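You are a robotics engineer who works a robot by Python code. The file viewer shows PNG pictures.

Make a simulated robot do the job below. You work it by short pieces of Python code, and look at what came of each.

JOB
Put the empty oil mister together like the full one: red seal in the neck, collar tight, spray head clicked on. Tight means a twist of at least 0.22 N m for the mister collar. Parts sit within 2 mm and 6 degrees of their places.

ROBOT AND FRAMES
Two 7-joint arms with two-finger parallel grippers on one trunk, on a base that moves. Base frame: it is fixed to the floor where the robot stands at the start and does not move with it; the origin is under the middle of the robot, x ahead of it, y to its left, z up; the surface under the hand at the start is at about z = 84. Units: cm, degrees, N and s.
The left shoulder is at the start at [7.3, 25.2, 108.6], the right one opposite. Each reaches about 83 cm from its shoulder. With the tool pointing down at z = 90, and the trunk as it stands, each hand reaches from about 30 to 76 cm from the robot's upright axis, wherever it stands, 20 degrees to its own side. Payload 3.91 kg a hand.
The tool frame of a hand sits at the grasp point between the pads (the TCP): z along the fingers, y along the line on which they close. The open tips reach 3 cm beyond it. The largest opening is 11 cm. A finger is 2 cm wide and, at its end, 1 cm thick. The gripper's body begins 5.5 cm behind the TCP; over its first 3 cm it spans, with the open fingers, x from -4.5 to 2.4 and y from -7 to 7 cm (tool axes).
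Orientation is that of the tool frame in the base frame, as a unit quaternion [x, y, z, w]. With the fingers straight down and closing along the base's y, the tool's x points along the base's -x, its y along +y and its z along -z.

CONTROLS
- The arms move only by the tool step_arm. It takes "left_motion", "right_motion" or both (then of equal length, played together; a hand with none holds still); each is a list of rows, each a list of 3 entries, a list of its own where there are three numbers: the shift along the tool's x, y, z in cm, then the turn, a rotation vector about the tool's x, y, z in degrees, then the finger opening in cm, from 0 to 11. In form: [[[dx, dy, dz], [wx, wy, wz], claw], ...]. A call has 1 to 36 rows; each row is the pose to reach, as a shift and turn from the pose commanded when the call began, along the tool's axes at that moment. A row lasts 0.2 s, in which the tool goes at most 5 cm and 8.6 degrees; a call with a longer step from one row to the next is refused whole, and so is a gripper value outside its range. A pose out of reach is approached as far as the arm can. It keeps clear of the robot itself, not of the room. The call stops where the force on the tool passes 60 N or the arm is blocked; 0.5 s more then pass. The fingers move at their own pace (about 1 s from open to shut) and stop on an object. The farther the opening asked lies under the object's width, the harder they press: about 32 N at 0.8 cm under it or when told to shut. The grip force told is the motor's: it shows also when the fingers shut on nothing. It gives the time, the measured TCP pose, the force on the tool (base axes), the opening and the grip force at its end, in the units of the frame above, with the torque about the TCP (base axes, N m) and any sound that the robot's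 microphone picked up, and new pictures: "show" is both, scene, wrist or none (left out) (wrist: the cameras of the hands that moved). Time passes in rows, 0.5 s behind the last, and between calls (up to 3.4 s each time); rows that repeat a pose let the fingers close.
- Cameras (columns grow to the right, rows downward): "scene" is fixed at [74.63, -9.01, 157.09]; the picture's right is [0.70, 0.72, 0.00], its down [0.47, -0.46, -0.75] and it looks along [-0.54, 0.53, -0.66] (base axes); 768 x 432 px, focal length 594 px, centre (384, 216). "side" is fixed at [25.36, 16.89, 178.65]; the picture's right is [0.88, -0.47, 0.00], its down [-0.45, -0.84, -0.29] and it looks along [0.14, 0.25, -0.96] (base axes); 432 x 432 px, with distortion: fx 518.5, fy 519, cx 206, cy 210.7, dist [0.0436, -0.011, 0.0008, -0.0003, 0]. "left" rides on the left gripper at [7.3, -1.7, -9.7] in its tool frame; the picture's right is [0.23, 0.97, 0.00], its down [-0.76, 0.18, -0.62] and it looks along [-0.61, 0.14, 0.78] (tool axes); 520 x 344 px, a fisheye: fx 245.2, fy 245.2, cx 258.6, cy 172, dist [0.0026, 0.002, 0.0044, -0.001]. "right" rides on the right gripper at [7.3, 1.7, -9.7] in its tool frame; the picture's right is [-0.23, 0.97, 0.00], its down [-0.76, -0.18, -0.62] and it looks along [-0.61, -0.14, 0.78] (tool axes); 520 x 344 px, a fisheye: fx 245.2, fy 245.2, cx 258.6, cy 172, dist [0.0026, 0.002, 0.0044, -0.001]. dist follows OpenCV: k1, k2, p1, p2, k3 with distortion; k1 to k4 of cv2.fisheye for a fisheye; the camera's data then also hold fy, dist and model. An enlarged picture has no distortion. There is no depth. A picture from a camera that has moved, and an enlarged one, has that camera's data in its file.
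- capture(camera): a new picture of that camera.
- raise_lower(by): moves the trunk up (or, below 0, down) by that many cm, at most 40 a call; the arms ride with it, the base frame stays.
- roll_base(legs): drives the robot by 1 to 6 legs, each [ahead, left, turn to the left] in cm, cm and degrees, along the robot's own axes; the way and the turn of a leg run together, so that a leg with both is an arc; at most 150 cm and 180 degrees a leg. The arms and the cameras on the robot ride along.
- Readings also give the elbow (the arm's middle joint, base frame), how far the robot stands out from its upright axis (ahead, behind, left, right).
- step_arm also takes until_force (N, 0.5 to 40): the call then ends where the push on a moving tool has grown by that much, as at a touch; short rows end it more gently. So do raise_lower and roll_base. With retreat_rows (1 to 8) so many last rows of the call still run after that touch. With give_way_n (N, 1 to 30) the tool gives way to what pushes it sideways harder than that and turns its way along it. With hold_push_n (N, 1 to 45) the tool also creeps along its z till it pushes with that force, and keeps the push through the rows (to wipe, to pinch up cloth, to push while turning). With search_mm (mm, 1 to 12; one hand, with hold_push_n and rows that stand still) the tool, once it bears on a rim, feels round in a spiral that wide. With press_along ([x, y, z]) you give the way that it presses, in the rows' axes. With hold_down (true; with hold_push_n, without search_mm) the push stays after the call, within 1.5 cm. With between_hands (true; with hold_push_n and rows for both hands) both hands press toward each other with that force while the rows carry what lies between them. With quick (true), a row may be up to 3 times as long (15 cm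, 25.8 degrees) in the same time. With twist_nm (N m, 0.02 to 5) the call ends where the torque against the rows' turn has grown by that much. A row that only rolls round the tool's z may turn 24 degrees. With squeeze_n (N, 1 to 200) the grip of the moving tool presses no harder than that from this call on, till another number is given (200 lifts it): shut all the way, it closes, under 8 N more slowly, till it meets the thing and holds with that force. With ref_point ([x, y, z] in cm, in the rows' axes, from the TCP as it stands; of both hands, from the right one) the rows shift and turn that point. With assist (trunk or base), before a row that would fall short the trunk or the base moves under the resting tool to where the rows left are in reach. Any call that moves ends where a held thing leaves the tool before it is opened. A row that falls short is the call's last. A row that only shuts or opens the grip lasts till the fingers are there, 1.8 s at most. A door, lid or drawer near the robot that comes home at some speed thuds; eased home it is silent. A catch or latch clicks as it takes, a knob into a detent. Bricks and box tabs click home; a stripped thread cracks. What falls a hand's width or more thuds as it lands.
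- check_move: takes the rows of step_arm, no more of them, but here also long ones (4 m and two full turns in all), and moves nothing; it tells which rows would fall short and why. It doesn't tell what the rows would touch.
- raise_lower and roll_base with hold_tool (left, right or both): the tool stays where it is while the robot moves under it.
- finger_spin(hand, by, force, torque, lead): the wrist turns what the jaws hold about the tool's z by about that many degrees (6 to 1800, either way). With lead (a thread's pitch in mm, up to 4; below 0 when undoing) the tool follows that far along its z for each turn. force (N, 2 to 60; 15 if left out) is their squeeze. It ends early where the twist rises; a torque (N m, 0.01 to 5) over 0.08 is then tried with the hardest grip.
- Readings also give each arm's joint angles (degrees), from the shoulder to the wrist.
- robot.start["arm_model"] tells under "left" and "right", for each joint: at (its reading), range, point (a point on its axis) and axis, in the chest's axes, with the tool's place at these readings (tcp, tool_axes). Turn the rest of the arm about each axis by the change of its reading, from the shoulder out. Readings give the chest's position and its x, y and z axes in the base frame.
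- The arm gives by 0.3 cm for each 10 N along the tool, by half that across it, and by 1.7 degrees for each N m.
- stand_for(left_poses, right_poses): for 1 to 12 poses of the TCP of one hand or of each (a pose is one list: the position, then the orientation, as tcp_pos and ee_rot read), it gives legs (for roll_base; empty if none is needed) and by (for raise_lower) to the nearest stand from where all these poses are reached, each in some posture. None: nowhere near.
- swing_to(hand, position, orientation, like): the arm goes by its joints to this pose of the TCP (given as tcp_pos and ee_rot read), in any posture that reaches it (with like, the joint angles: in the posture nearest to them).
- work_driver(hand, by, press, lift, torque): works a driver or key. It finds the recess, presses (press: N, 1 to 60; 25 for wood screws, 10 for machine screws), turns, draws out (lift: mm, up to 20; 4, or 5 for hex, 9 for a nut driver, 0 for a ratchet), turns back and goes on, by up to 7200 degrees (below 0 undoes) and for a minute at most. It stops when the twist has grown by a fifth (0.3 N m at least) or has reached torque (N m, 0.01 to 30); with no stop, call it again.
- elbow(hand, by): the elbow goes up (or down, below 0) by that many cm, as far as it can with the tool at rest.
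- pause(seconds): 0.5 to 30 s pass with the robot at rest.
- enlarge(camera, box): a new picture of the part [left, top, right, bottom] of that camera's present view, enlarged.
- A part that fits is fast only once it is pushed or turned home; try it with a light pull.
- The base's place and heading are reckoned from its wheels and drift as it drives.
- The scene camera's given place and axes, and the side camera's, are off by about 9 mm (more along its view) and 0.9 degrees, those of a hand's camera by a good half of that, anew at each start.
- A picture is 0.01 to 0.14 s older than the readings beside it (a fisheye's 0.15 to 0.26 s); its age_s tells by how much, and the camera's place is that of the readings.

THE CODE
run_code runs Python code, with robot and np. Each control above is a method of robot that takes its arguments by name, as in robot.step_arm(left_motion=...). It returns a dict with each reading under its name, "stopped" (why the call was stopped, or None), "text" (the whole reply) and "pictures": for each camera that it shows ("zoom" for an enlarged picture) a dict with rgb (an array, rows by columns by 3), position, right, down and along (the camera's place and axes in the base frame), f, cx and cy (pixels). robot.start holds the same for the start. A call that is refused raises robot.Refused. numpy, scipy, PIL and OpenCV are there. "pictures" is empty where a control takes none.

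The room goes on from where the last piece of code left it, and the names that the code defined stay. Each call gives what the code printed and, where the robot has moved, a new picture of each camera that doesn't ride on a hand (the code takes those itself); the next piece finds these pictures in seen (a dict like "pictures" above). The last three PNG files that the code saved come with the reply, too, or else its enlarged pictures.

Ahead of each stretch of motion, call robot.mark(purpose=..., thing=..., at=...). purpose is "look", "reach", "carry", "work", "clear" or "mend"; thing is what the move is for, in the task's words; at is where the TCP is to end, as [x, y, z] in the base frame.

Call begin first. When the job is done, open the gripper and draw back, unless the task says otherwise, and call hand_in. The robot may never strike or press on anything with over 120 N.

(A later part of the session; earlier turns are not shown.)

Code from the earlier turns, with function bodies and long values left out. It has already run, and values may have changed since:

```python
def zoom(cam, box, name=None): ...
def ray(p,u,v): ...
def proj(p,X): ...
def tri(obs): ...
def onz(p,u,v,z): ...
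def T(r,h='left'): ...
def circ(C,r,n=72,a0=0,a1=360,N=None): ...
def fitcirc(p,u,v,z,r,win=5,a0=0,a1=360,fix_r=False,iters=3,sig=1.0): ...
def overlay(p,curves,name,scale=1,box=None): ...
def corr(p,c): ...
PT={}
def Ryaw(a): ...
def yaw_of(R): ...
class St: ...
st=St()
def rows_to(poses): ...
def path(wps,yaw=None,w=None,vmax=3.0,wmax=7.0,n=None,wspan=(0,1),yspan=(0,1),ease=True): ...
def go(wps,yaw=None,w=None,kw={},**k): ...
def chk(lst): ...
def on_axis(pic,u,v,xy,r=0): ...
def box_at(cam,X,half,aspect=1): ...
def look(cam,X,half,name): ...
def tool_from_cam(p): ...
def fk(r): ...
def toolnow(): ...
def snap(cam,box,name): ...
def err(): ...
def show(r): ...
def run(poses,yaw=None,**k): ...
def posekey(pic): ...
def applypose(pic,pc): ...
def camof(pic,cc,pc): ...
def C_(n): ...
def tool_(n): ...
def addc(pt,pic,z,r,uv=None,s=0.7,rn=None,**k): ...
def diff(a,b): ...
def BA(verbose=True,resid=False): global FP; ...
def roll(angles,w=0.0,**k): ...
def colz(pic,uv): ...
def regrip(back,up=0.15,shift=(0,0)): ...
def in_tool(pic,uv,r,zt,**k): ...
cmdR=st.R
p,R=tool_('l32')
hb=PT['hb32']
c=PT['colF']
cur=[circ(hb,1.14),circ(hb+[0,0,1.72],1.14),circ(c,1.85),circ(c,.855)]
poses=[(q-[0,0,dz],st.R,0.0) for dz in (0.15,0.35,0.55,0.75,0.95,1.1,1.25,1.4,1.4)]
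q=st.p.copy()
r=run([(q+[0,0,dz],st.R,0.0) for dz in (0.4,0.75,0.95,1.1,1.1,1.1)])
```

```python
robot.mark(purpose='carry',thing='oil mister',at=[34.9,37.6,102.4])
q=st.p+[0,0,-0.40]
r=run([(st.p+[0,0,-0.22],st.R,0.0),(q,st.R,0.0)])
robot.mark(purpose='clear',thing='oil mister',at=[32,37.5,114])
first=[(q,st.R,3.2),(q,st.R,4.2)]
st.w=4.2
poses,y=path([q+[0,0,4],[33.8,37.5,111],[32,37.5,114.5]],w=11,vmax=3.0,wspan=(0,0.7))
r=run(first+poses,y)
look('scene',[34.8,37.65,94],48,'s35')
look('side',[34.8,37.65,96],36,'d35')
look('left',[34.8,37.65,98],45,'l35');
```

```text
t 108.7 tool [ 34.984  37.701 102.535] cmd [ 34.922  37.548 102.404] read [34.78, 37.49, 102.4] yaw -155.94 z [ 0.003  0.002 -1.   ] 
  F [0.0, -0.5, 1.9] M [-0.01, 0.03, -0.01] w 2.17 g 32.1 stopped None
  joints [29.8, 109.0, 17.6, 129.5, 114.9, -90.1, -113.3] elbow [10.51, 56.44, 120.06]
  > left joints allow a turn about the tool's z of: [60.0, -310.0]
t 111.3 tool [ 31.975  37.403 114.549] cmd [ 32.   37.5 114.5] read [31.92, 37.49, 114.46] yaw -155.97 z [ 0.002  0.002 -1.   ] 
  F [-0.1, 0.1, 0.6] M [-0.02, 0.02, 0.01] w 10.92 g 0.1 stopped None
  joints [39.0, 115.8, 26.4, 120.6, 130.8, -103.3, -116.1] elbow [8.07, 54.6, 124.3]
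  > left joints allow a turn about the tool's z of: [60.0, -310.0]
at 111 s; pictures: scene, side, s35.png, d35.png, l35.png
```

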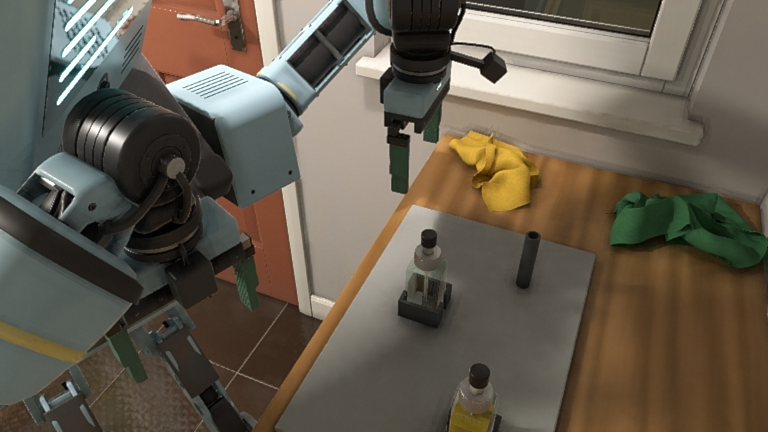

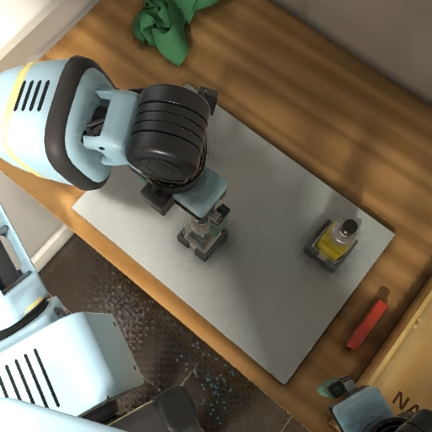

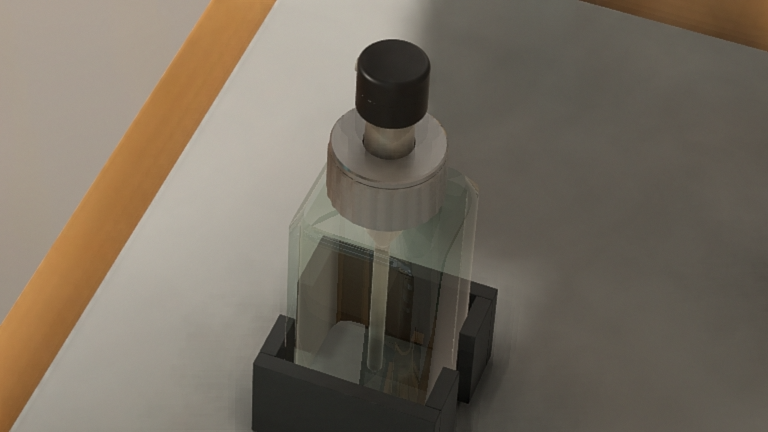

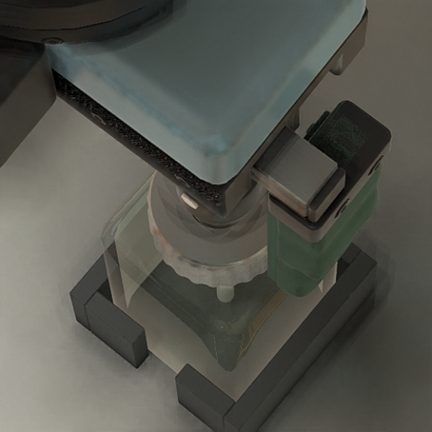

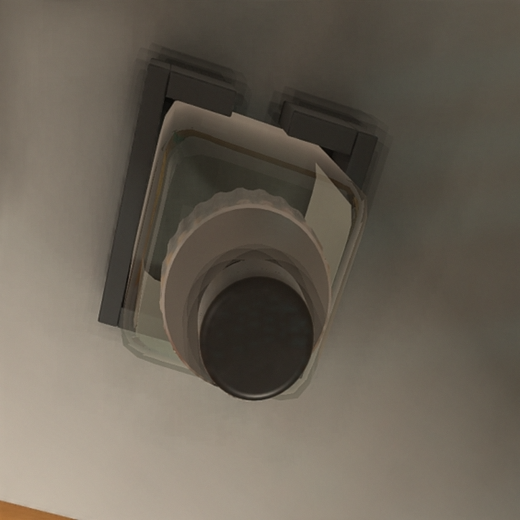

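```python
look('scene',[34.83,37.67,98.5],22,'s36')
look('scene',PT['fullhead']-[0,0,2],26,'s37')
look('side',PT['fullhead']-[0,0,2],24,'d37')
def stack(pic,xy,zc):
    q=C_(pic); out={}
    c=np.array([xy[0],xy[1],zc])
    for nm,dz,r_,a0,a1 in [('collar hole',0,0.855,-110,10),('head bottom',1.6,1.14,-110,10),('head top',3.3,1.12,60,200)]:
        uv=proj(q,c+[0,0,dz])[0]; uv,rr,C,e=fitcirc(q,uv[0],uv[1],zc+dz,r_,win=8,a0=a0,a1=a1,fix_r=True)
        out[nm]=on_axis(pic,uv[0],uv[1],xy)[2]
    return out
uv,rr,C,e=fitcirc(C_('d37'),*proj(C_('d37'),PT['fullhead']-[0,0,3.25])[0],97.48,1.85,win=6,a0=130,a1=330,fix_r=True); print('full collar xy',C,e)
a=stack('s36',[34.83,37.68],97.48); b=stack('s37',C[:2],97.48)
print({k:round(float(v),2) for k,v in a.items()}); print({k:round(float(v),2) for k,v in b.items()})
def cur(xy,o): return [circ([xy[0],xy[1],o['collar hole']],.855),circ([xy[0],xy[1],o['collar hole']],1.85),circ([xy[0],xy[1],o['head bottom']],1.14),circ([xy[0],xy[1],o['head top']],1.12)]
overlay(C_('s36'),cur([34.83,37.68],a),'o1',1); overlay(C_('s37'),cur(C[:2],b),'o2',1);
```

```text
full collar xy [54.189 25.136 97.48 ] 0.2618814637433599
{'collar hole': 97.47, 'head bottom': 99.1, 'head top': 100.85}
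{'collar hole': 97.53, 'head bottom': 99.16, 'head top': 100.91}
at 111 s; pictures: d37.png, o1.png, o2.png
```

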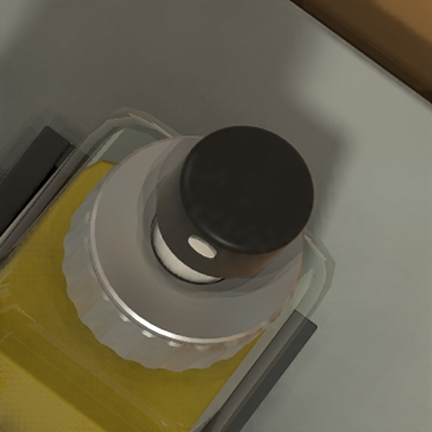

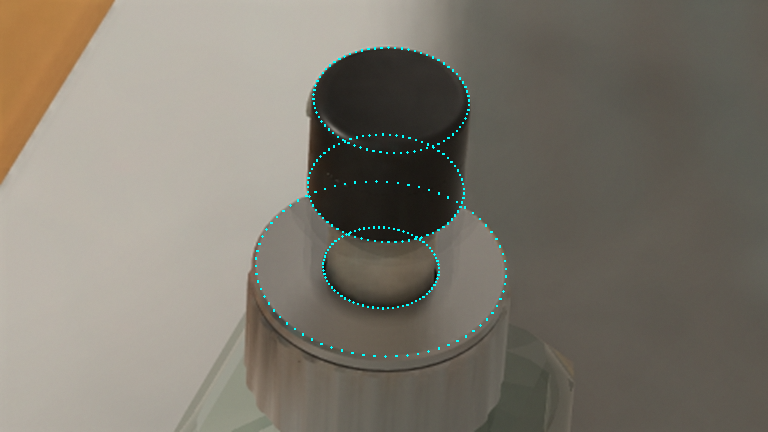

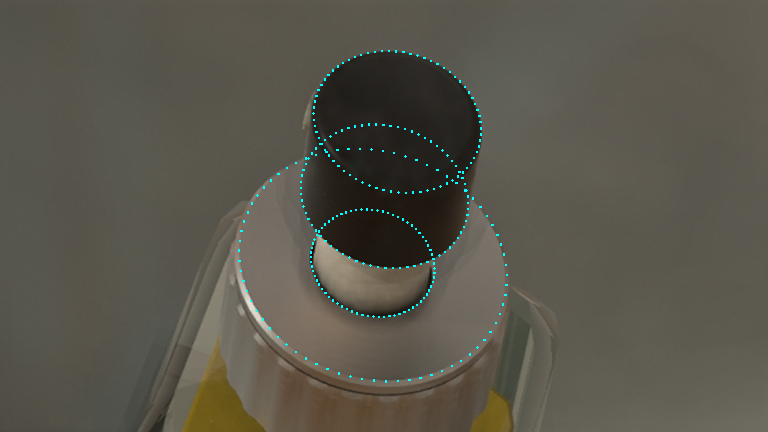

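Request:
hand_in()

```text
Handed in.
```

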